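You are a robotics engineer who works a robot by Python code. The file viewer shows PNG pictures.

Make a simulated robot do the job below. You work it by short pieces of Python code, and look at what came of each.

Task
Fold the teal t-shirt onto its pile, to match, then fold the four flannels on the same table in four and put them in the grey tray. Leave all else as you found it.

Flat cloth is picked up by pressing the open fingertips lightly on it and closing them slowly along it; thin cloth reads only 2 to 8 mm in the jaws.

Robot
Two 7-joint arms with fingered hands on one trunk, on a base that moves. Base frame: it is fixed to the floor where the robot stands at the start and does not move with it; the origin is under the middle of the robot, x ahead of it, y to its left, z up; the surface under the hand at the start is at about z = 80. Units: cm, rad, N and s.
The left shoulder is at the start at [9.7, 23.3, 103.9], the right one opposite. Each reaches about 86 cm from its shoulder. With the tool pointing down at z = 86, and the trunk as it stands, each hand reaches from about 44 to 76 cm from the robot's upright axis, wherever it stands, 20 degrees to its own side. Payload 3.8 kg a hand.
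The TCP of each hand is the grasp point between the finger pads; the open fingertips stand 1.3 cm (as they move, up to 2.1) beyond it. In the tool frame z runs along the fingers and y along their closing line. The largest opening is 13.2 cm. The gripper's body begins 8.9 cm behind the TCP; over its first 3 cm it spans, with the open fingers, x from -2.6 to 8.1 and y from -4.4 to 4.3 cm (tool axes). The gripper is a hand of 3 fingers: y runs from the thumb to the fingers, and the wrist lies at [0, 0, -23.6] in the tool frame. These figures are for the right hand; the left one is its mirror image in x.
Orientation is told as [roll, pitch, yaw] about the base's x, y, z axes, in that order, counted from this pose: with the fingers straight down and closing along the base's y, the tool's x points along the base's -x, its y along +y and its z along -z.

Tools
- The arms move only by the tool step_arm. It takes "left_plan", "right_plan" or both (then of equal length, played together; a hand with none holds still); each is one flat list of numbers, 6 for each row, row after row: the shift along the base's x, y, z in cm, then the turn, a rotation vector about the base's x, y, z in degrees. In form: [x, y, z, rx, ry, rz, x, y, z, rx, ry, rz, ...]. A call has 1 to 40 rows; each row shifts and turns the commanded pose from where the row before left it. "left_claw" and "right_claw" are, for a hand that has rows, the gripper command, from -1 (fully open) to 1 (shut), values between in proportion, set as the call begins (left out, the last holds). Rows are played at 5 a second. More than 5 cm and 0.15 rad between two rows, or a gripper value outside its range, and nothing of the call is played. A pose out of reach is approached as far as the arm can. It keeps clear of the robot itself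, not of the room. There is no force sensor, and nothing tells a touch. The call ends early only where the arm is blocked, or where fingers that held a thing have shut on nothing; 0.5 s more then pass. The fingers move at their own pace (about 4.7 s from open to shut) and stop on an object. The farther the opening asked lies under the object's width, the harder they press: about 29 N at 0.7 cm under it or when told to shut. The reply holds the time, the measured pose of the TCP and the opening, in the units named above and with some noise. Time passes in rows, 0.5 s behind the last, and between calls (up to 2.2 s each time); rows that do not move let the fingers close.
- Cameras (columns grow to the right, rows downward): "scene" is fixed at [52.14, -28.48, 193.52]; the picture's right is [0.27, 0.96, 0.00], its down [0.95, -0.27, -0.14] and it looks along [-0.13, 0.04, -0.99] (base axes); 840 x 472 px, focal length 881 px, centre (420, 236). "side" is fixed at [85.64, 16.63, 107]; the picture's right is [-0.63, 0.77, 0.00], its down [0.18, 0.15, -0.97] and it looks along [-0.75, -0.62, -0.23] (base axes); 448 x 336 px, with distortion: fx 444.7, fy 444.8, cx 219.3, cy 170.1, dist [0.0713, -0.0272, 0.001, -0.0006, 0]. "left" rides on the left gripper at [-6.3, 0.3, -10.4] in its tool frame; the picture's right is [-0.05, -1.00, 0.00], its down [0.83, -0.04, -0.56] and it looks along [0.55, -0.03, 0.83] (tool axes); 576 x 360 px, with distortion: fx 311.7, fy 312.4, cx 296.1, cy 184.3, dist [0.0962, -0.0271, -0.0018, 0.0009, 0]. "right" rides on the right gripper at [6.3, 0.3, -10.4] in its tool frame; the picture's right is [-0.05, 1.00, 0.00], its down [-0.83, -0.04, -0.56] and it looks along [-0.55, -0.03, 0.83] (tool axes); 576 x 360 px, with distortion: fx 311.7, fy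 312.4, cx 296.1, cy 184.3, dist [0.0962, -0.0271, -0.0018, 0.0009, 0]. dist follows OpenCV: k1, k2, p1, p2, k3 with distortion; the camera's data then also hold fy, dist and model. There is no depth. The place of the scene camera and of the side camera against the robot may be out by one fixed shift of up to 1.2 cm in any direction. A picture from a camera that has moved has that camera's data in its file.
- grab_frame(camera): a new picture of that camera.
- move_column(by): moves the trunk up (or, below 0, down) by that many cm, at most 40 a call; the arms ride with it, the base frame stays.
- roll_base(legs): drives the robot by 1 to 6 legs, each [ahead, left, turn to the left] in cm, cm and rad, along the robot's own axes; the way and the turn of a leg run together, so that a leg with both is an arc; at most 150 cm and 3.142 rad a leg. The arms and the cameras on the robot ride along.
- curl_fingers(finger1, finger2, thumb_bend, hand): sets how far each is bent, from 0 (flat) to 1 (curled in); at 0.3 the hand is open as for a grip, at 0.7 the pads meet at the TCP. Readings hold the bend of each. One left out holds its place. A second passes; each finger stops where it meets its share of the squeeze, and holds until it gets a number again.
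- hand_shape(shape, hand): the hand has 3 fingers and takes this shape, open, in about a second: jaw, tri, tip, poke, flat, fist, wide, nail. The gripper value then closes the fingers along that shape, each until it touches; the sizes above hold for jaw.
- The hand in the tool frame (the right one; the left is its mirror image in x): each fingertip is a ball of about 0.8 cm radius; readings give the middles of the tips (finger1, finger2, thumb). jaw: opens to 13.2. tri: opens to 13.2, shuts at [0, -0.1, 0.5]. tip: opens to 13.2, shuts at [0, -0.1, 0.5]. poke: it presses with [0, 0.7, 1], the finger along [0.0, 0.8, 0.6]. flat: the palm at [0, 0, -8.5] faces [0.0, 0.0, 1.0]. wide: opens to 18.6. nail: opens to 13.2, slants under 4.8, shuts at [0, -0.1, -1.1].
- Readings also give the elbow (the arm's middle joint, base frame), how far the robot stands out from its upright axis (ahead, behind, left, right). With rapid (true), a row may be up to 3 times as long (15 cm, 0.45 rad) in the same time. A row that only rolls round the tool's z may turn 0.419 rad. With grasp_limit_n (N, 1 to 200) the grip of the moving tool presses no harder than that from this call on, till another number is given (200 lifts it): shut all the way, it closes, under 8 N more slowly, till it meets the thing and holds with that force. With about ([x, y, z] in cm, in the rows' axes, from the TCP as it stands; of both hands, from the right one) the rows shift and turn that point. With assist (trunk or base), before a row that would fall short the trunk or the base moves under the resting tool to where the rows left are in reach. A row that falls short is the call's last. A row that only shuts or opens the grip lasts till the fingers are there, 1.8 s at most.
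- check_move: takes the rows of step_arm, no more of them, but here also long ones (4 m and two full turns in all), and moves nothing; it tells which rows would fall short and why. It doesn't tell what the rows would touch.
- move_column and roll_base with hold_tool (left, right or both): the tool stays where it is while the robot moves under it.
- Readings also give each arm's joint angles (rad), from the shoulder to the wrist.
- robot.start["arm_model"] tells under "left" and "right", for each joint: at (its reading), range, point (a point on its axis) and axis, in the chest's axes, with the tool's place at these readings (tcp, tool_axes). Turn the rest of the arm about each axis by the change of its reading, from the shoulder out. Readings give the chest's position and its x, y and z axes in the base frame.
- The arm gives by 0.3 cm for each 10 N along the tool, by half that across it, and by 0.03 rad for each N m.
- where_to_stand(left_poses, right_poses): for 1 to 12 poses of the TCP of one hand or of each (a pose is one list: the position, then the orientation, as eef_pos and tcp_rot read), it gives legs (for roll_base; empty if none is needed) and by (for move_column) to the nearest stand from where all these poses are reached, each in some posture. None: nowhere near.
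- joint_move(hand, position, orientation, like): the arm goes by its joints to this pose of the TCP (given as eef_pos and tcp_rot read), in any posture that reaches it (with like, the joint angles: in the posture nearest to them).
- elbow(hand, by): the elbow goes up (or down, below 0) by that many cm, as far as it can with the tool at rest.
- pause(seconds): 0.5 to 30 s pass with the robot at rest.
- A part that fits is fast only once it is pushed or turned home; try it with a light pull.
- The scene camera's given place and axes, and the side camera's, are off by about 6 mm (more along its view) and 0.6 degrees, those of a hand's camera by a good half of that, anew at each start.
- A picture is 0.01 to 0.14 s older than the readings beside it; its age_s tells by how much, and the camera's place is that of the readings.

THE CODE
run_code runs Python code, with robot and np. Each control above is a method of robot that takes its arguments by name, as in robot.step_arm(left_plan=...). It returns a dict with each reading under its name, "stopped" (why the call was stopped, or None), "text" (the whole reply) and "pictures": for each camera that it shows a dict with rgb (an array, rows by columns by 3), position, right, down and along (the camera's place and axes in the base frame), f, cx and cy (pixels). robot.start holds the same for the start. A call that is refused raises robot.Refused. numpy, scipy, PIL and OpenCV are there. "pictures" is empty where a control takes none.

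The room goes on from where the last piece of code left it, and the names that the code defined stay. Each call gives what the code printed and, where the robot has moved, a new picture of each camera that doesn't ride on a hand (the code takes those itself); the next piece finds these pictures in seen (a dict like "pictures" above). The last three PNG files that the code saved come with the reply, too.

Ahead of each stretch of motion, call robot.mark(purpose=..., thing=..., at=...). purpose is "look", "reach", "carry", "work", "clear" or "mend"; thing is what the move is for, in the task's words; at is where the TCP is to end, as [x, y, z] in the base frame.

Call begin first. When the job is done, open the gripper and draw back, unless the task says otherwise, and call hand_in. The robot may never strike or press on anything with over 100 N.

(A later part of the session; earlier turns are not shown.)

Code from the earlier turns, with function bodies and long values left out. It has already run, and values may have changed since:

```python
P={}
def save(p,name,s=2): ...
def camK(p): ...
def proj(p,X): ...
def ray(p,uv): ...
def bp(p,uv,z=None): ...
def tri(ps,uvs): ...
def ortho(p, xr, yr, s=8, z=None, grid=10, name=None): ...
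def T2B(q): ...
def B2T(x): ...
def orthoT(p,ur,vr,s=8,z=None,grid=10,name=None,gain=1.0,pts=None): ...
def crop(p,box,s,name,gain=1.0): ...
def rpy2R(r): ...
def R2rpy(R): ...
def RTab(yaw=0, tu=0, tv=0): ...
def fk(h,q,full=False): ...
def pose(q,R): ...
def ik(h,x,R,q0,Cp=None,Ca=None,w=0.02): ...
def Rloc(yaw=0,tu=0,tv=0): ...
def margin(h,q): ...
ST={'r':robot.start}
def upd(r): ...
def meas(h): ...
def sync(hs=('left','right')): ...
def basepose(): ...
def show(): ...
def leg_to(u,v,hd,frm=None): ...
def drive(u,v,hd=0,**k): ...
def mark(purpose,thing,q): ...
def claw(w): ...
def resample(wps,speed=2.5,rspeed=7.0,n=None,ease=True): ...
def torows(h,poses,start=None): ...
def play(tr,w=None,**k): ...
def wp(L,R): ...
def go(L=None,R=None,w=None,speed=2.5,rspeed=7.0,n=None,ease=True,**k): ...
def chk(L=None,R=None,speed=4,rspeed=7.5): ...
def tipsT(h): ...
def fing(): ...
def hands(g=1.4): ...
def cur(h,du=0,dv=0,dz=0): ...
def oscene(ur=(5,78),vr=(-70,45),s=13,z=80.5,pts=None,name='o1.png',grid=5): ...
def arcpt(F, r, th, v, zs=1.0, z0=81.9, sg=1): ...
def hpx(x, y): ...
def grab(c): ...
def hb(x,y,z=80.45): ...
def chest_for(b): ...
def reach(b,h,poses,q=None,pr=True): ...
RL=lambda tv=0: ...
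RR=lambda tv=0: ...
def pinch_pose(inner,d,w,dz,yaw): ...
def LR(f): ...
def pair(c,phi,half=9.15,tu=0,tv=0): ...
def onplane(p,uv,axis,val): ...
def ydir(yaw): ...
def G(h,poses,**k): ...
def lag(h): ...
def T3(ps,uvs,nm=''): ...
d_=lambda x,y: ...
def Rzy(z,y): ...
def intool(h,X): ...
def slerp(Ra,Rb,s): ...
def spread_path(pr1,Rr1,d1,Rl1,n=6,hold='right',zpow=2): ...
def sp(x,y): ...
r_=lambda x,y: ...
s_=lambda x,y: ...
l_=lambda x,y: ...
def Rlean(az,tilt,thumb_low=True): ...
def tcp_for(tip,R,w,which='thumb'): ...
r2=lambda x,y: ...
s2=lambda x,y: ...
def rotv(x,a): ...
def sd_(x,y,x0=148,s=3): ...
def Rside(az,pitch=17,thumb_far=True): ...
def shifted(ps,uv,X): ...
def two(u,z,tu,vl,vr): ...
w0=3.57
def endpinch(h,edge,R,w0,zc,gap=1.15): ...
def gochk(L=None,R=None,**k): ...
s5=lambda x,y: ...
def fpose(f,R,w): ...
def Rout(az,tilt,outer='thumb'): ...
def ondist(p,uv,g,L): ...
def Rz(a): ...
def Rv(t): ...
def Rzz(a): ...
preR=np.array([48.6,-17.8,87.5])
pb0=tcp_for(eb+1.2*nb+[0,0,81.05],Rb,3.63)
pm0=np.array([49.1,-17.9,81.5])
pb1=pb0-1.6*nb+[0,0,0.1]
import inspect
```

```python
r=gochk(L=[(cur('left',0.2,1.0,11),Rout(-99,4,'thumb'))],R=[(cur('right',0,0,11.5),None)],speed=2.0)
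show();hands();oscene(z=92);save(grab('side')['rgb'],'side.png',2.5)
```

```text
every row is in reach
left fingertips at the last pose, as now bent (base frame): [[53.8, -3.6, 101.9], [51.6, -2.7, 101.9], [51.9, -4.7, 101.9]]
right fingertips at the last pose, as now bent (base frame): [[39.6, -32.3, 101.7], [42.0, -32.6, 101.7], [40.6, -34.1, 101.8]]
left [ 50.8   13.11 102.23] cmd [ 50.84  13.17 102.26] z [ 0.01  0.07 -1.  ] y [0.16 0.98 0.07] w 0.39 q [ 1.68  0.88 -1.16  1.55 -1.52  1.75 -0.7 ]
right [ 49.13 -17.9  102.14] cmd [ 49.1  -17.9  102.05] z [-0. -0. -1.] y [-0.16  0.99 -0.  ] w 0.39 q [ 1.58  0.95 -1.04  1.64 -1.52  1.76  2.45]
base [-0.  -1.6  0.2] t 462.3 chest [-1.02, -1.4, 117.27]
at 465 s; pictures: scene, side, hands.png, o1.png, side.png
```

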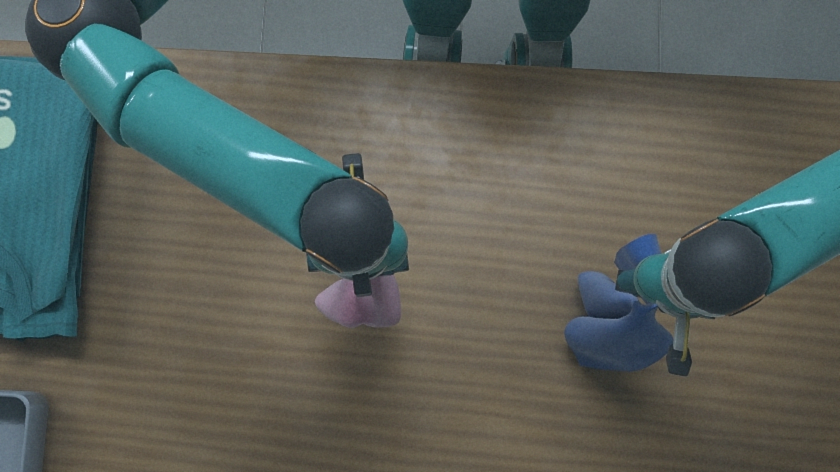

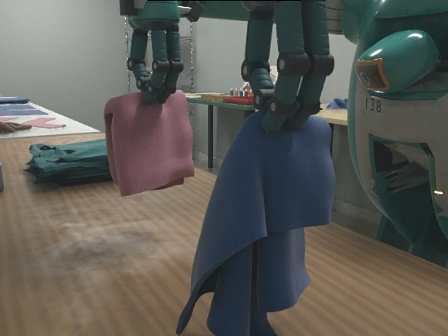

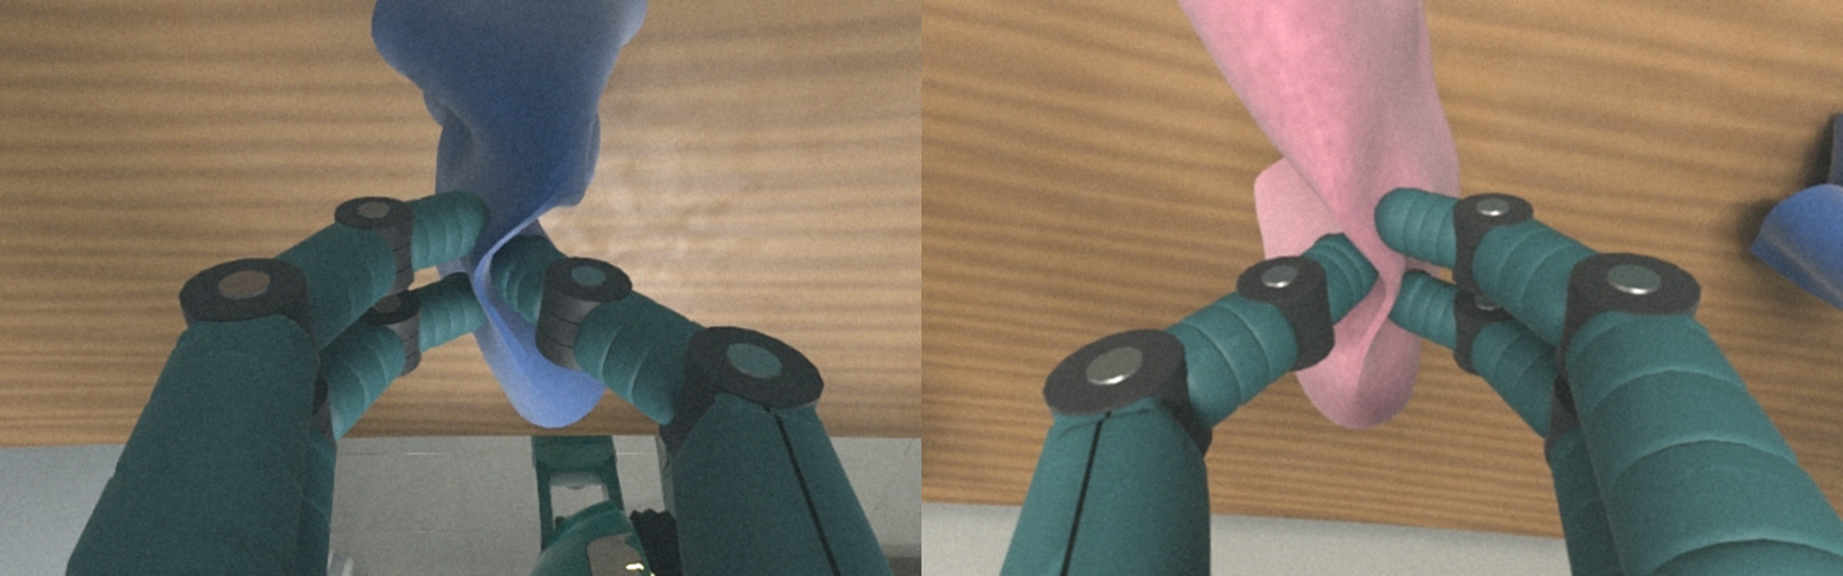

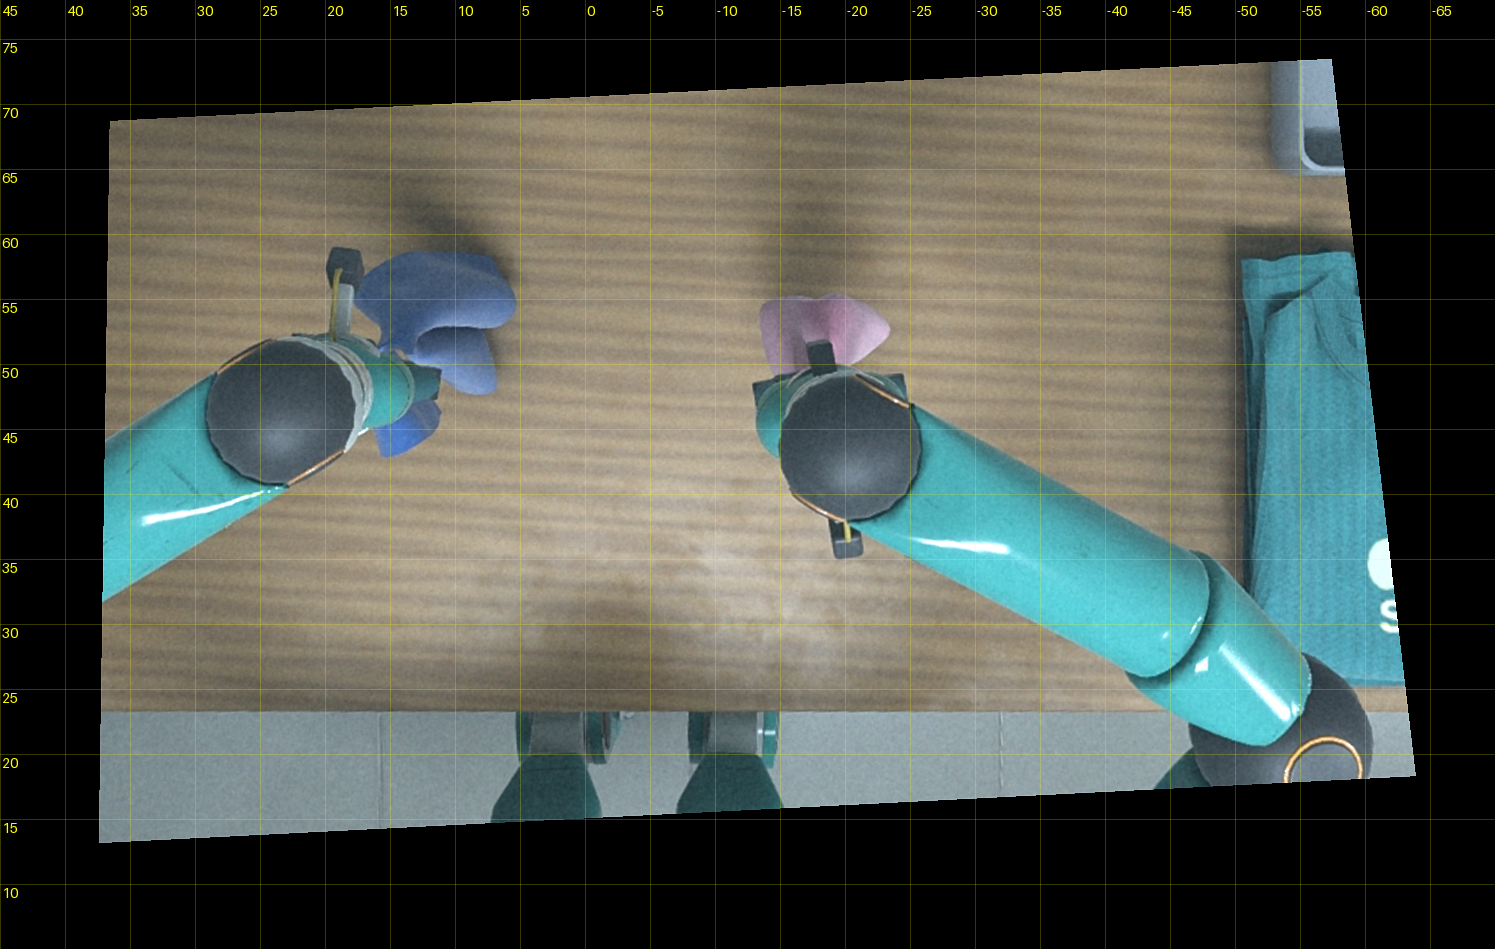

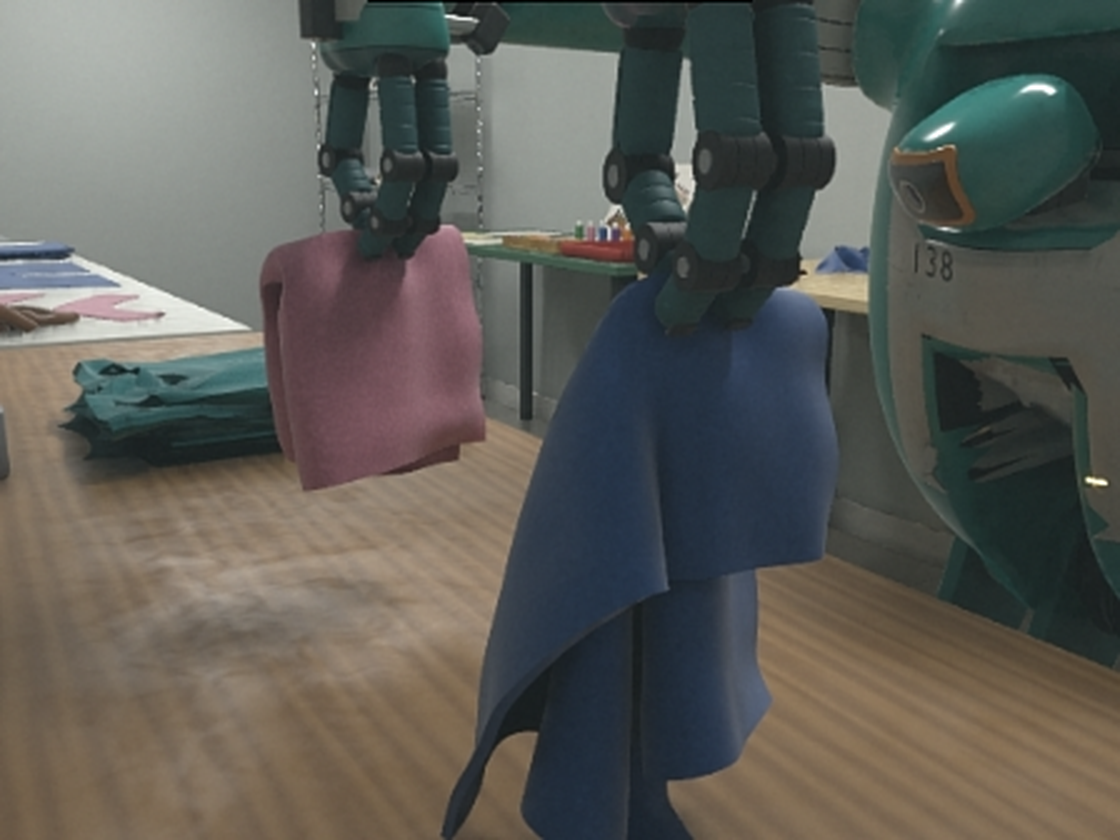

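```python
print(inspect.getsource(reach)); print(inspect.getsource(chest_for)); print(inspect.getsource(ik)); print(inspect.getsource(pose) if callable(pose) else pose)
print('pm0',pm0,'preR',preR,'w0',w0,'pb0',pb0,pb1)
def wts(L=None,R=None):
    k={}
    for h,x in (('left',L),('right',R)):
        if x is not None: k[h+'_poses']=[[float(a) for a in T2B(np.array(p,float))]+[float(a) for a in R2rpy(Rm_)] for p,Rm_ in x]
    r=robot.where_to_stand(**k);print(r['text']);return r
for tu0,tu1,uf in ((30,45,76),(40,55,77),(20,35,74)):
    print(tu0,tu1,uf)
    r=wts(R=[((uf+11,-86,97),RTab(90,tu0)),((uf+8,-86,91),RTab(90,(tu0+tu1)/2)),((uf,-86,83),RTab(90,tu1))])
```

```text
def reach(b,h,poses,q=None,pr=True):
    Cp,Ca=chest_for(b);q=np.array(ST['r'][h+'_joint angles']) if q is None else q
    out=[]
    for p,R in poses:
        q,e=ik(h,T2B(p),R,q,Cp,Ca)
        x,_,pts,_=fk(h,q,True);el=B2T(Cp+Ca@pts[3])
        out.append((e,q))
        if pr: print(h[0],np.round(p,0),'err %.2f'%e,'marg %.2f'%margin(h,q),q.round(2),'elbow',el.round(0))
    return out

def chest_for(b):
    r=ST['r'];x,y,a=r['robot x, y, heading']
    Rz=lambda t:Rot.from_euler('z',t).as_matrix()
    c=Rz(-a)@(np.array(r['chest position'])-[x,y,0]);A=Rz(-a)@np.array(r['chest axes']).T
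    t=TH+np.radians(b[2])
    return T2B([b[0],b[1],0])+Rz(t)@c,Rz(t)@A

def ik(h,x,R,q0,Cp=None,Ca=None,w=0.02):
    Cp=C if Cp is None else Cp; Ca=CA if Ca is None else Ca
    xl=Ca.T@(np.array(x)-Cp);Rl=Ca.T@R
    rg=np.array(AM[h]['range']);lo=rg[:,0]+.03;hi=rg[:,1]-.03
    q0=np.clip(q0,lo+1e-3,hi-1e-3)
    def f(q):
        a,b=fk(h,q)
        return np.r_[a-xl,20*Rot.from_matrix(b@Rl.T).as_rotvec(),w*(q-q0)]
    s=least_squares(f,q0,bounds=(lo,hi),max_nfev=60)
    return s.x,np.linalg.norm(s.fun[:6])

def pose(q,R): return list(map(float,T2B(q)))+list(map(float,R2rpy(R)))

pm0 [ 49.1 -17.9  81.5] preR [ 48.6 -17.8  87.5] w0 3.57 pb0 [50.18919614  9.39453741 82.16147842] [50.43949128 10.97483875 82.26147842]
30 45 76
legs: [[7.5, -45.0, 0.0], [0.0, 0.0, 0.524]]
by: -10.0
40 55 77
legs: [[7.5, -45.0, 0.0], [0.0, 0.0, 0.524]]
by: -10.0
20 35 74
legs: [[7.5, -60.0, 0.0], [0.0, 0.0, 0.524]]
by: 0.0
at 466 s; pictures: scene, side
```

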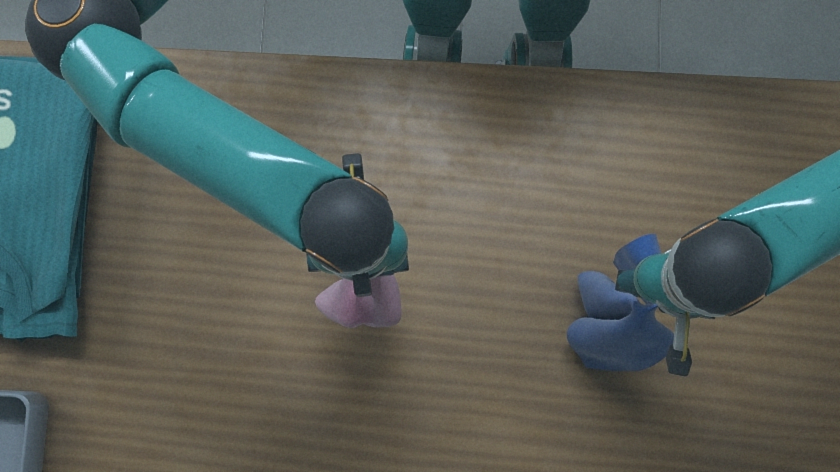

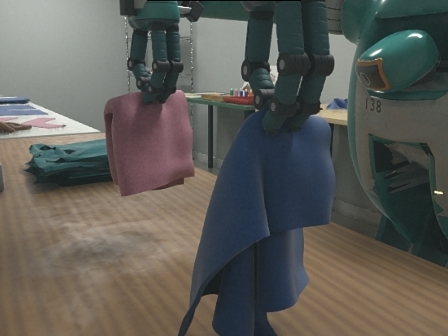

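```python
vt=-69.5
poses=[((62,-62,107),RTab(90,15)),((80,vt,103),RTab(90,35)),((84,vt,95),RTab(90,40)),((81,vt,88),RTab(90,48)),((76.5,vt,83.3),RTab(90,52))]
for b in [(2,-47,0),(2,-48,15),(2,-50,22),(2,-52,30)]:
    print(b);reach(b,'right',poses,q=np.array(ST['r']['right_joint angles'])+[0,0,0,0,0,0,-1.4])
```

```text
(2, -47, 0)
r [ 62 -62 107] err 0.00 marg 0.37 [ 1.72  0.84 -1.08  1.35 -1.71  1.63  0.86] elbow [ 35. -83. 123.]
r [ 80. -70. 103.] err 0.00 marg 0.59 [ 1.7   0.63 -1.18  0.62 -1.84  1.08  0.39] elbow [ 37. -77. 120.]
r [ 84. -70.  95.] err 0.82 marg 0.16 [ 1.64  0.39 -1.32  0.19 -1.65  0.76  0.17] elbow [ 38. -70. 116.]
r [ 81. -70.  88.] err 0.00 marg 0.75 [ 1.51  0.63 -1.55  0.78 -2.07  0.54  0.88] elbow [ 37. -79. 113.]
r [ 76. -70.  83.] err 0.00 marg 0.26 [ 1.34  0.74 -1.45  1.09 -2.61  0.61  1.31] elbow [ 34. -83. 110.]
(2, -48, 15)
r [ 62 -62 107] err 0.00 marg 0.34 [ 1.57  1.22 -1.    1.66 -1.66  1.67  1.04] elbow [ 39. -86. 123.]
r [ 80. -70. 103.] err 0.00 marg 0.85 [ 1.51  1.14 -1.13  1.17 -1.92  1.15  0.69] elbow [ 41. -84. 120.]
r [ 84. -70.  95.] err 0.00 marg 0.84 [ 1.4   1.01 -1.16  0.99 -2.02  0.91  0.69] elbow [ 42. -82. 116.]
r [ 81. -70.  88.] err 0.00 marg 0.45 [ 1.22  1.07 -1.22  1.25 -2.42  0.75  1.12] elbow [ 40. -85. 112.]
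r [ 76. -70.  83.] err 0.00 marg 0.10 [ 1.04  1.1  -1.17  1.44 -2.76  0.78  1.41] elbow [ 37. -88. 109.]
(2, -50, 22)
r [ 62 -62 107] err 0.00 marg 0.35 [ 1.51  1.37 -0.97  1.76 -1.63  1.66  1.12] elbow [ 42. -87. 123.]
r [ 80. -70. 103.] err 0.00 marg 0.82 [ 1.4   1.31 -1.06  1.34 -1.94  1.18  0.79] elbow [ 42. -87. 120.]
r [ 84. -70.  95.] err 0.00 marg 0.78 [ 1.29  1.19 -1.1   1.18 -2.08  0.95  0.83] elbow [ 43. -85. 116.]
r [ 81. -70.  88.] err 0.00 marg 0.39 [ 1.1   1.22 -1.14  1.4  -2.48  0.8   1.24] elbow [ 41. -88. 113.]
r [ 76. -70.  83.] err 0.00 marg 0.06 [ 0.91  1.22 -1.09  1.56 -2.8   0.84  1.51] elbow [ 39. -90. 110.]
(2, -52, 30)
r [ 62 -62 107] err 0.00 marg 0.38 [ 1.45  1.55 -0.97  1.88 -1.57  1.63  1.2 ] elbow [ 43. -89. 125.]
r [ 80. -70. 103.] err 0.00 marg 0.85 [ 1.3   1.52 -1.06  1.49 -1.91  1.16  0.9 ] elbow [ 44. -89. 122.]
r [ 84. -70.  95.] err 0.00 marg 0.78 [ 1.19  1.4  -1.11  1.35 -2.08  0.93  0.97] elbow [ 45. -87. 118.]
r [ 81. -70.  88.] err 0.00 marg 0.34 [ 0.96  1.4  -1.08  1.54 -2.52  0.83  1.39] elbow [ 44. -89. 114.]
r [ 76. -70.  83.] err 0.10 marg 0.03 [ 0.71  1.35 -0.94  1.68 -2.83  0.9   1.6 ] elbow [ 41. -91. 111.]
at 466 s; pictures: none, as the robot has not moved
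```

```python
poses=[((62,-66,107),RTab(90,15)),((80,vt,103),RTab(90,35)),((85,vt,95),RTab(90,40)),((81,vt,88),RTab(90,46)),((76.5,vt,83.3),RTab(90,50))]
for b in [(2,-50,8),(2,-55,8),(2,-60,8),(2,-57,12)]:
    print(b);reach(b,'right',poses,q=np.array(ST['r']['right_joint angles'])+[0,0,0,0,0,0,-1.4])
```

```text
(2, -50, 8)
r [ 62 -66 107] err 0.00 marg 0.35 [ 1.62  1.07 -1.03  1.53 -1.69  1.65  0.94] elbow [ 37. -88. 123.]
r [ 80. -70. 103.] err 0.00 marg 0.88 [ 1.63  0.88 -1.2   0.96 -1.9   1.13  0.63] elbow [ 40. -83. 120.]
r [ 85. -70.  95.] err 0.00 marg 0.53 [ 1.55  0.66 -1.21  0.57 -1.92  0.85  0.47] elbow [ 41. -77. 115.]
r [ 81. -70.  88.] err 0.00 marg 0.58 [ 1.38  0.83 -1.32  1.03 -2.28  0.73  1.  ] elbow [ 39. -84. 112.]
r [ 76. -70.  83.] err 0.00 marg 0.22 [ 1.23  0.89 -1.31  1.27 -2.64  0.75  1.32] elbow [ 37. -87. 109.]
(2, -55, 8)
r [ 62 -66 107] err 0.00 marg 0.34 [ 1.67  0.95 -1.06  1.49 -1.71  1.67  1.01] elbow [ 39. -90. 123.]
r [ 80. -70. 103.] err 0.00 marg 0.88 [ 1.68  0.79 -1.27  0.92 -1.9   1.13  0.7 ] elbow [ 41. -84. 121.]
r [ 85. -70.  95.] err 0.00 marg 0.44 [ 1.6   0.54 -1.27  0.47 -1.91  0.85  0.52] elbow [ 41. -78. 116.]
r [ 81. -70.  88.] err 0.00 marg 0.53 [ 1.41  0.72 -1.31  0.98 -2.34  0.79  1.05] elbow [ 40. -85. 112.]
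r [ 76. -70.  83.] err 0.00 marg 0.20 [ 1.28  0.79 -1.35  1.24 -2.66  0.82  1.38] elbow [ 38. -89. 109.]
(2, -60, 8)
r [ 62 -66 107] err 0.00 marg 0.34 [ 1.72  0.83 -1.09  1.41 -1.72  1.67  1.06] elbow [ 40. -91. 123.]
r [ 80. -70. 103.] err 0.00 marg 0.80 [ 1.72  0.67 -1.28  0.83 -1.92  1.14  0.74] elbow [ 41. -85. 121.]
r [ 85. -70.  95.] err 0.20 marg 0.16 [ 1.66  0.34 -1.29  0.19 -1.84  0.82  0.43] elbow [ 40. -76. 116.]
r [ 81. -70.  88.] err 0.00 marg 0.63 [ 1.53  0.62 -1.54  0.9  -2.24  0.75  1.17] elbow [ 41. -86. 114.]
r [ 76. -70.  83.] err 0.00 marg 0.25 [ 1.41  0.69 -1.52  1.17 -2.61  0.82  1.51] elbow [ 40. -89. 111.]
(2, -57, 12)
r [ 62 -66 107] err 0.00 marg 0.33 [ 1.65  1.01 -1.04  1.54 -1.7   1.68  1.08] elbow [ 41. -91. 123.]
r [ 80. -70. 103.] err 0.00 marg 0.83 [ 1.64  0.87 -1.23  1.03 -1.95  1.17  0.79] elbow [ 42. -87. 121.]
r [ 85. -70.  95.] err 0.00 marg 0.66 [ 1.55  0.68 -1.26  0.69 -2.01  0.9   0.69] elbow [ 43. -82. 116.]
r [ 81. -70.  88.] err 0.00 marg 0.49 [ 1.39  0.81 -1.33  1.09 -2.38  0.83  1.15] elbow [ 41. -87. 112.]
r [ 76. -70.  83.] err 0.00 marg 0.17 [ 1.24  0.85 -1.31  1.31 -2.69  0.88  1.43] elbow [ 40. -90. 109.]
at 466 s; pictures: none, as the robot has not moved
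```

```python
mark('carry','pink flannel to the grey tray',[58,-64,108])
r=gochk(L=[((46,21,122),Rout(-99,0,'thumb'))],R=[((52.5,-25,108),Rz(-10)@RTab(90,12))],speed=2.2,rspeed=5)
if r is not None and not r.get('stopped'):
    r=drive(2,-50,10);print(r['stopped'])
show();hands();oscene(z=100);save(grab('side')['rgb'],'side.png',2.5)
```

```text
every row is in reach
left fingertips at the last pose, as now bent (base frame): [[51.6, 5.2, 121.5], [49.5, 6.2, 121.5], [49.8, 4.2, 121.6]]
right fingertips at the last pose, as now bent (base frame): [[41.1, -41.5, 107.6], [42.2, -39.3, 107.6], [43.0, -41.2, 108.1]]
None
left [ 43.29 -20.73 121.99] cmd [ 43.29 -20.73 121.99] z [ 0.  0. -1.] y [-0.01  1.    0.  ] w 0.36 q [ 2.19  1.19 -1.43  1.49 -1.08  1.86 -0.9 ]
right [ 57.51 -64.84 108.12] cmd [ 57.51 -64.84 108.12] z [ 0.2  -0.   -0.98] y [-0.98  0.01 -0.2 ] w 0.39 q [ 1.62  1.12 -0.99  1.68 -1.61  1.73  1.08]
base [  1.9 -50.8   9.8] t 474.8 chest [-15.14, -48.51, 117.35]
at 477 s; pictures: scene, side, hands.png, o1.png, side.png
```

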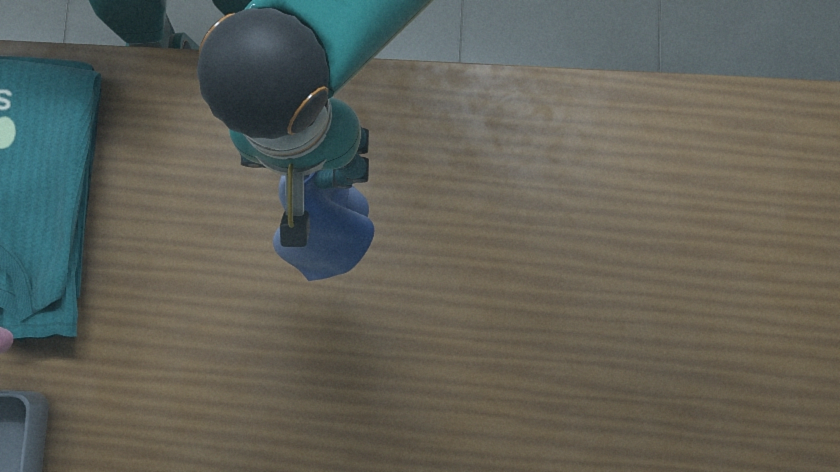

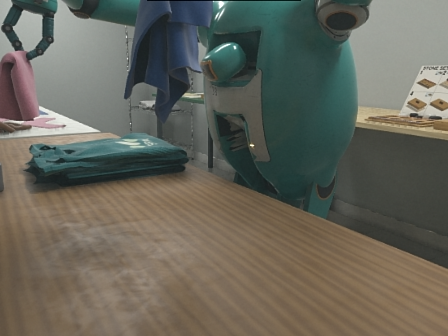

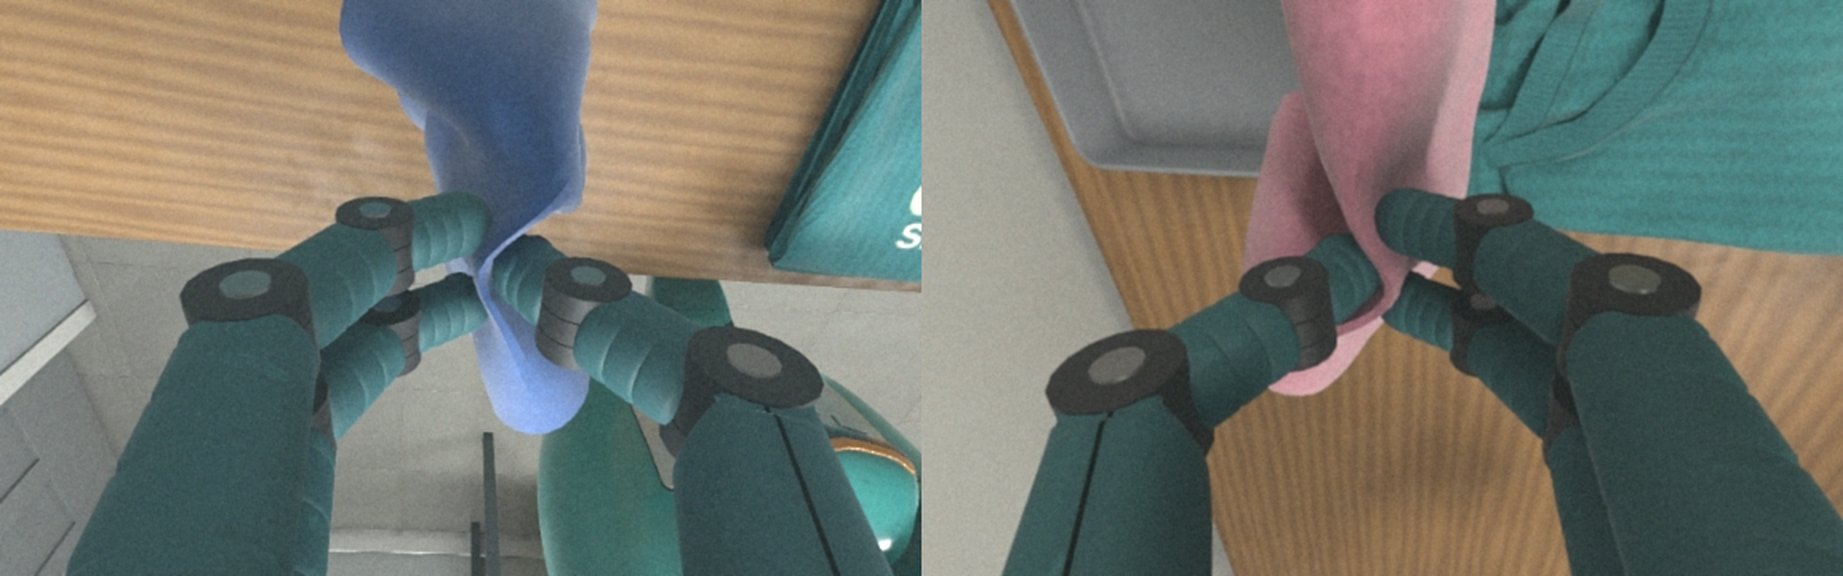

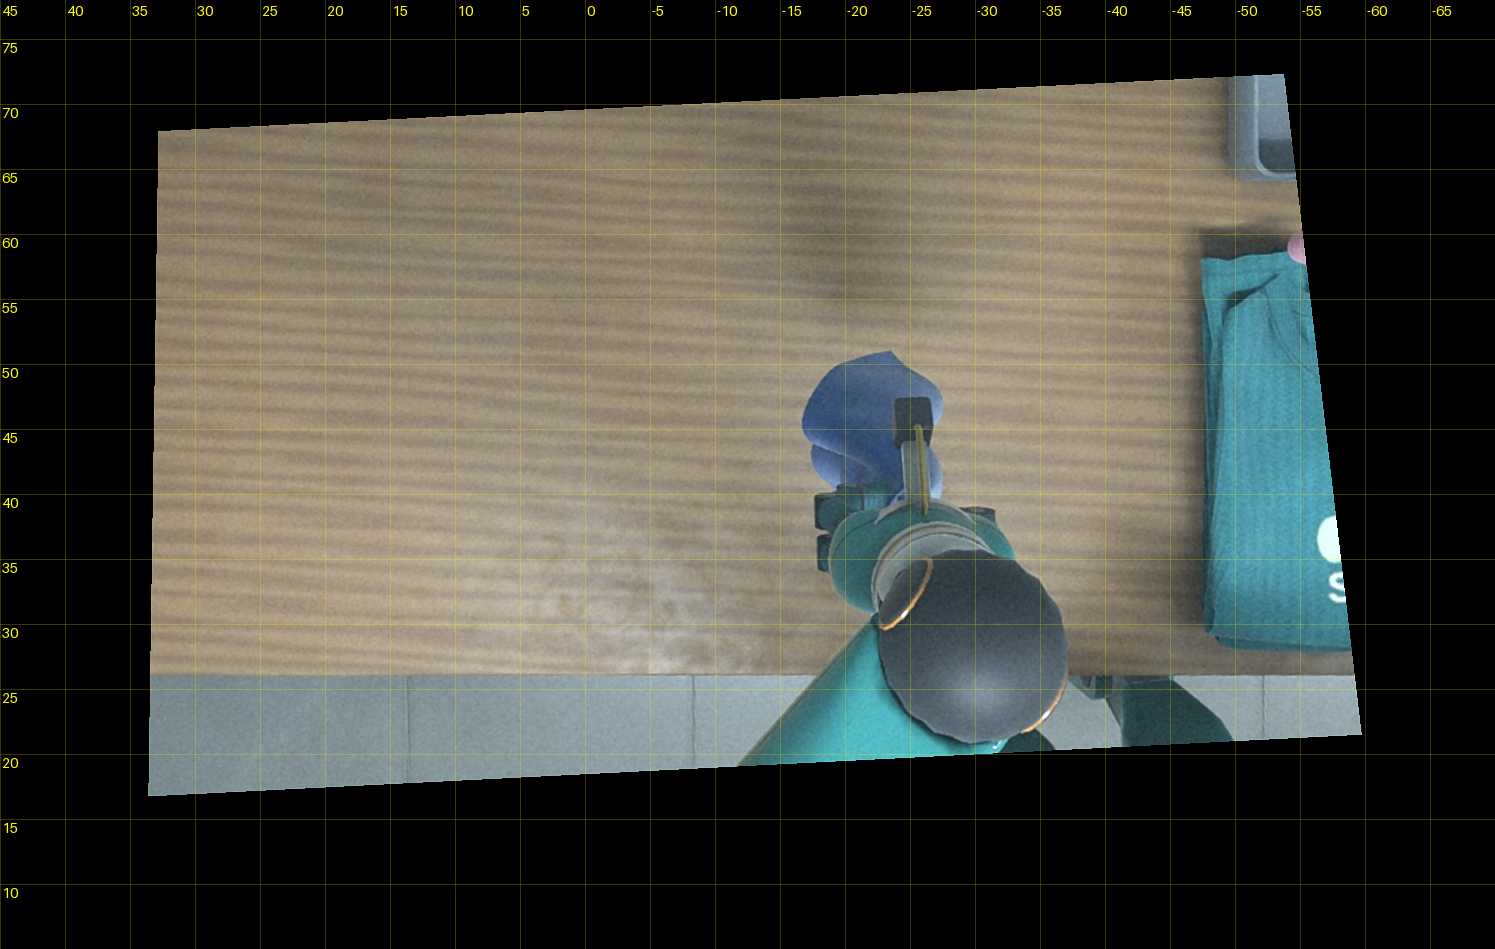

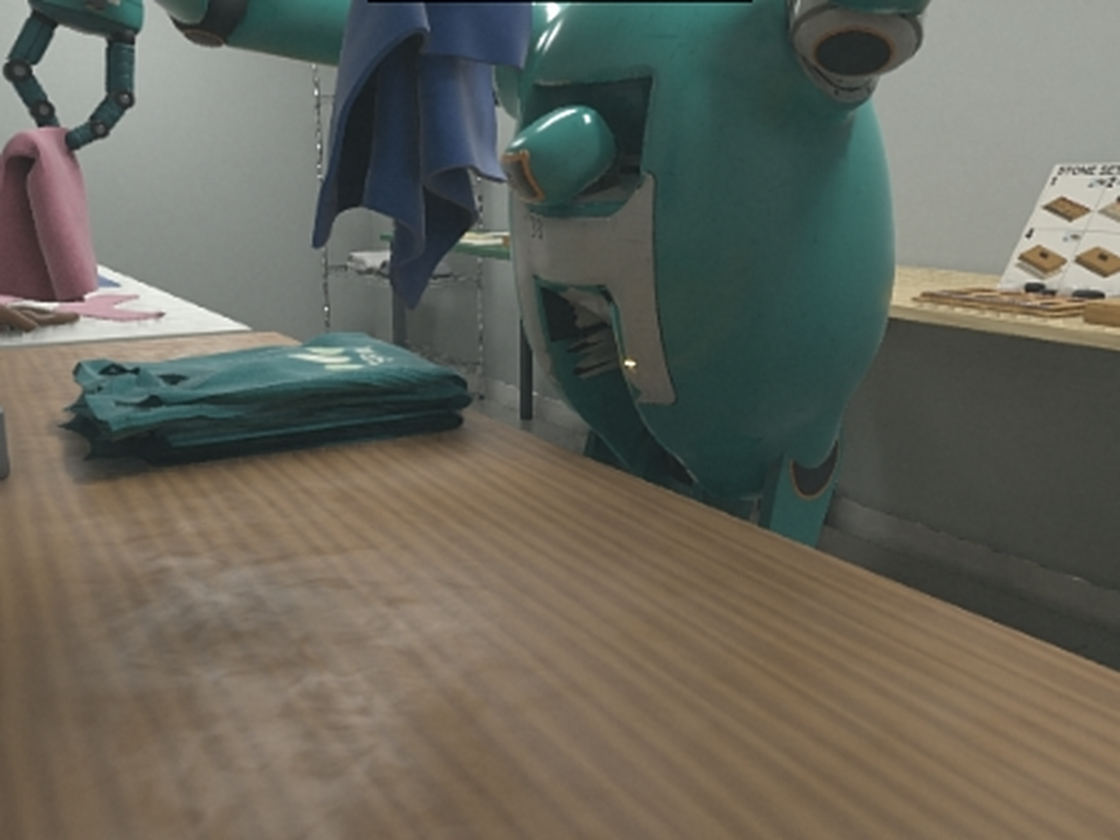

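```python
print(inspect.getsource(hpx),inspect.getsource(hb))
crop(P['right'],(0,0,300,180),4,'c.png',1.6)
orthoT(P['right'],(55,105),(-90,-45),s=16,z=86.4,name='o1.png',gain=1.6,grid=5)
orthoT(P['right'],(55,105),(-90,-45),s=16,z=80.4,name='o2.png',gain=1.6,grid=5)
```

```text
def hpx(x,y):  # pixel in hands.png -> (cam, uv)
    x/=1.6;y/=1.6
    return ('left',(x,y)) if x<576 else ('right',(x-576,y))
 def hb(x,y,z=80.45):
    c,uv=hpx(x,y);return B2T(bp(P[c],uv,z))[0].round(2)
at 477 s; pictures: c.png, o1.png, o2.png
```

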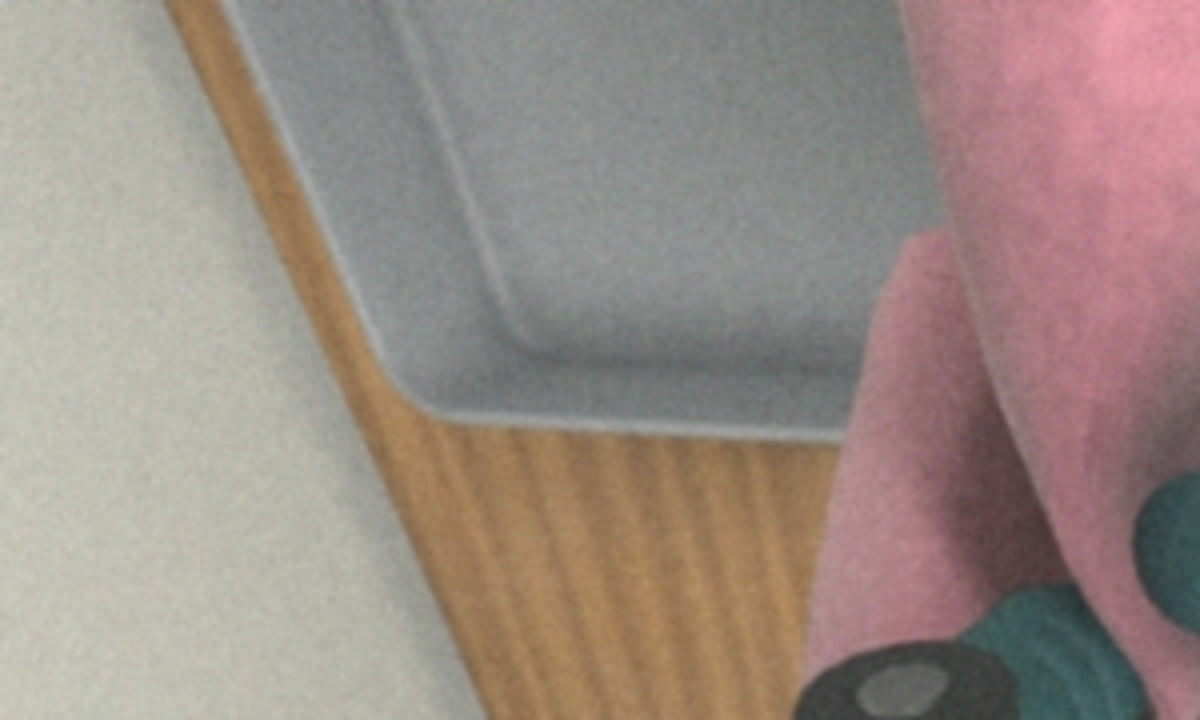

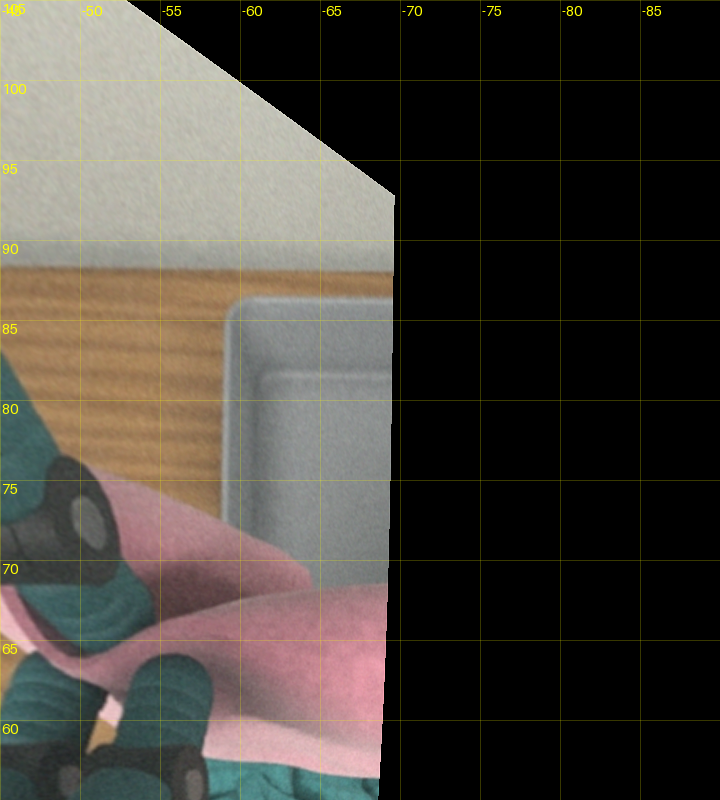

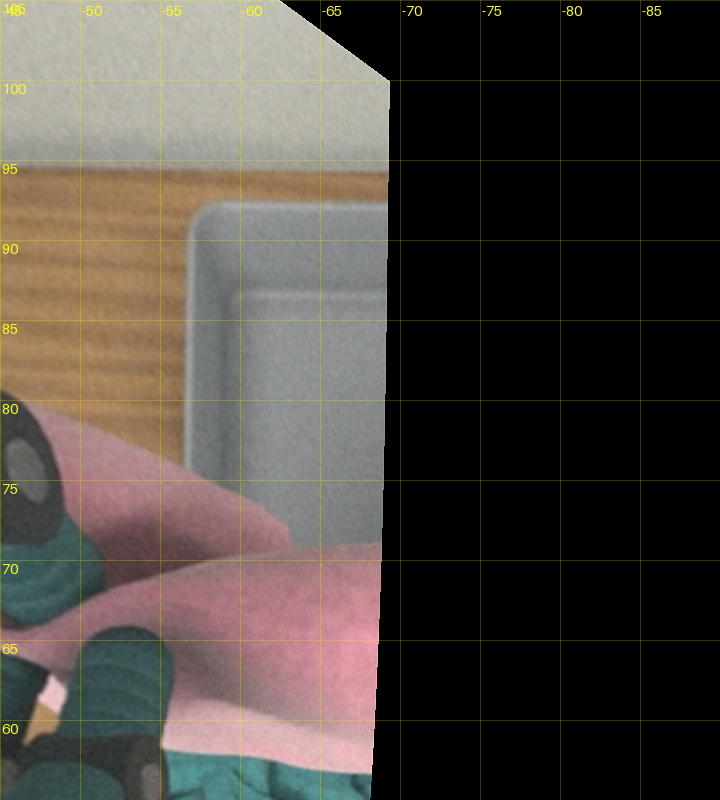

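```python
mark('carry','pink flannel into the grey tray',[74.3,-68.5,85])
r=gochk(R=[((67,-67.3,105.5),RTab(90,22)),((75,-68.5,100),RTab(90,32))],speed=1.8,rspeed=4)
show();hands()
orthoT(P['right'],(55,100),(-90,-45),s=18,z=86.4,name='o1.png',gain=1.6,grid=5)
```

```text
every row is in reach
right fingertips at the last pose, as now bent (base frame): [[48.7, -90.1, 99.6], [49.6, -87.8, 99.6], [50.3, -89.3, 100.5]]
left [ 43.31 -20.85 122.01] cmd [ 43.29 -20.73 121.99] z [ 0.  0. -1.] y [-0.01  1.    0.  ] w 0.36 q [ 2.19  1.19 -1.43  1.49 -1.08  1.86 -0.9 ]
right [ 74.92 -68.5   99.99] cmd [ 75.  -68.5 100. ] z [ 0.53 -0.   -0.85] y [-0.85  0.   -0.53] w 0.39 q [ 1.47  0.99 -1.07  1.28 -2.02  1.25  0.82]
base [  1.9 -50.8   9.8] t 481.2 chest [-15.17, -48.6, 117.34]
at 482 s; pictures: scene, side, hands.png, o1.png
```

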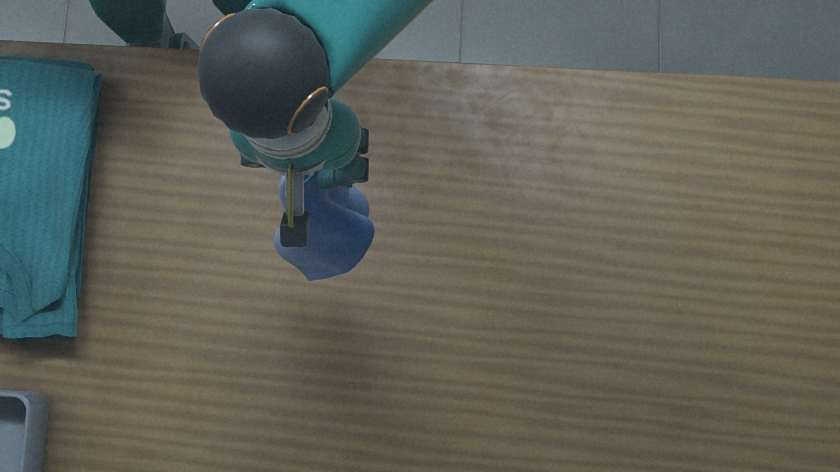

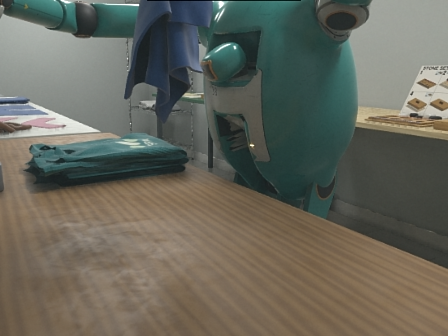

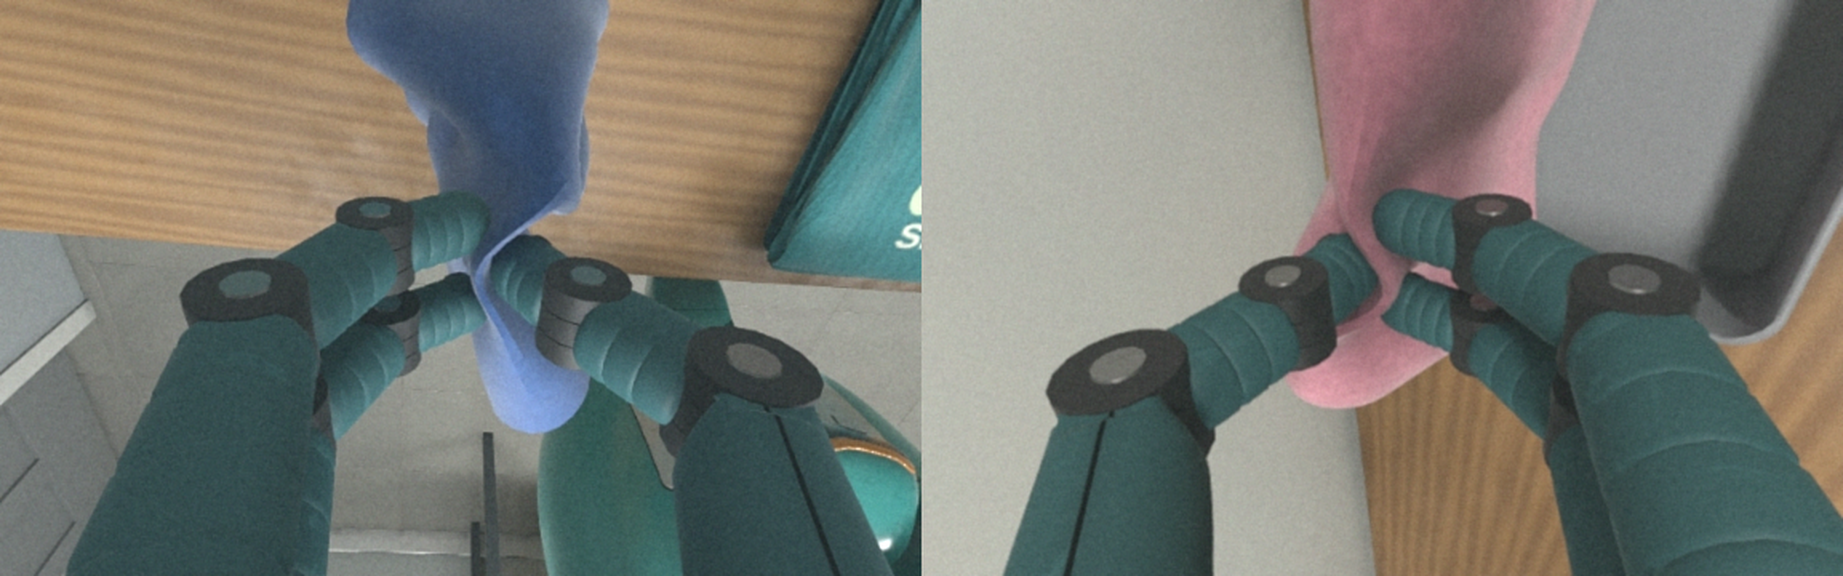

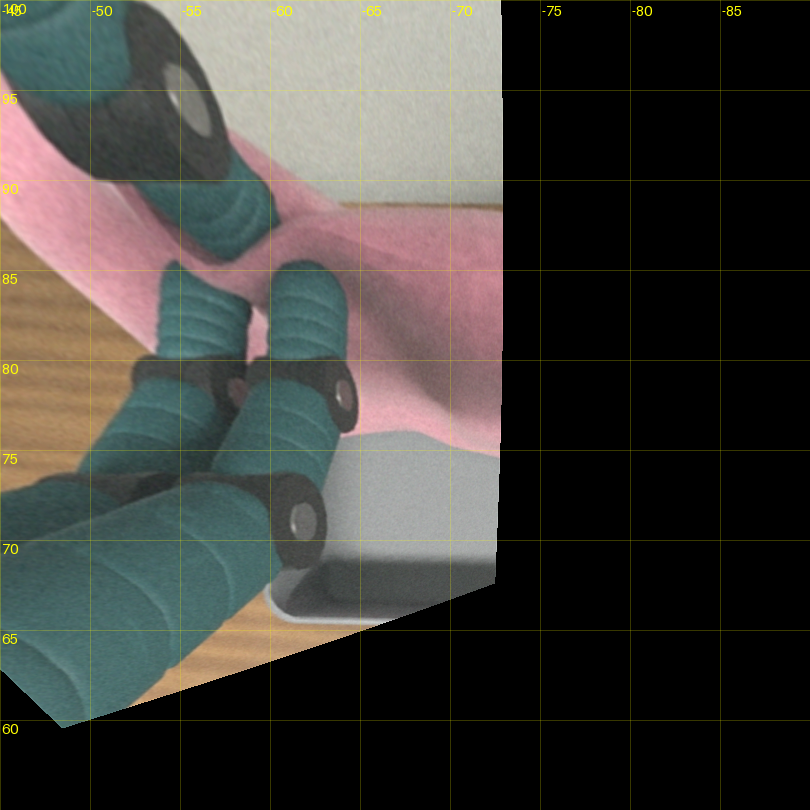

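```python
ps=P['side']
for nm,uv,v in (('far-left bottom',(305,490),-14.5),('near bottom top layer',(483,440),-17),('inner layer',(458,460),-17.5),('far wing',(290,465),-22),('tip',(385,250),-17.2)):
    print(nm,onplane(ps,(uv[0]/2.5,uv[1]/2.5),1,v))
for nm,uv,v in (('2nd pic near wing bottom',(97,298),-58),('tip',(72,138),-64)):
    print(nm,onplane(ps,(uv[0]/2.5,uv[1]/2.5),1,v))
```

```text
far-left bottom [ 55.8 -14.5  89.3]
near bottom top layer [ 43.2 -17.   89.9]
inner layer [ 44.7 -17.5  88.7]
far wing [ 54.1 -22.   88.7]
tip [ 49.3 -17.2 102.1]
2nd pic near wing bottom [ 57.9 -58.   95.6]
tip [ 57.5 -64.  108.8]
at 482 s; pictures: none, as the robot has not moved
```

```python
r=gochk(R=[((76.3,-69,96.3),RTab(90,34)),((78.5,-69,95.2),RTab(90,36)),((82,-69,94.8),RTab(90,38))],speed=1.3,rspeed=4)
show();hands(1.6)
orthoT(P['right'],(55,100),(-90,-45),s=18,z=81.5,name='o1.png',gain=1.6,grid=5)
```

```text
every row is in reach
right fingertips at the last pose, as now bent (base frame): [[55.3, -92.8, 94.4], [56.0, -90.5, 94.5], [56.7, -92.0, 95.4]]
left [ 43.32 -20.84 122.01] cmd [ 43.29 -20.73 121.99] z [ 0.  0. -1.] y [-0.01  1.    0.  ] w 0.36 q [ 2.19  1.19 -1.43  1.49 -1.08  1.86 -0.9 ]
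right [ 81.93 -68.97  94.8 ] cmd [ 82.  -69.   94.8] z [ 0.62 -0.   -0.79] y [-0.79 -0.01 -0.62] w 0.39 q [ 1.44  0.8  -1.09  0.9  -2.1   0.99  0.66]
base [  1.9 -50.8   9.8] t 484.4 chest [-15.16, -48.59, 117.34]
at 485 s; pictures: scene, side, hands.png, o1.png
```

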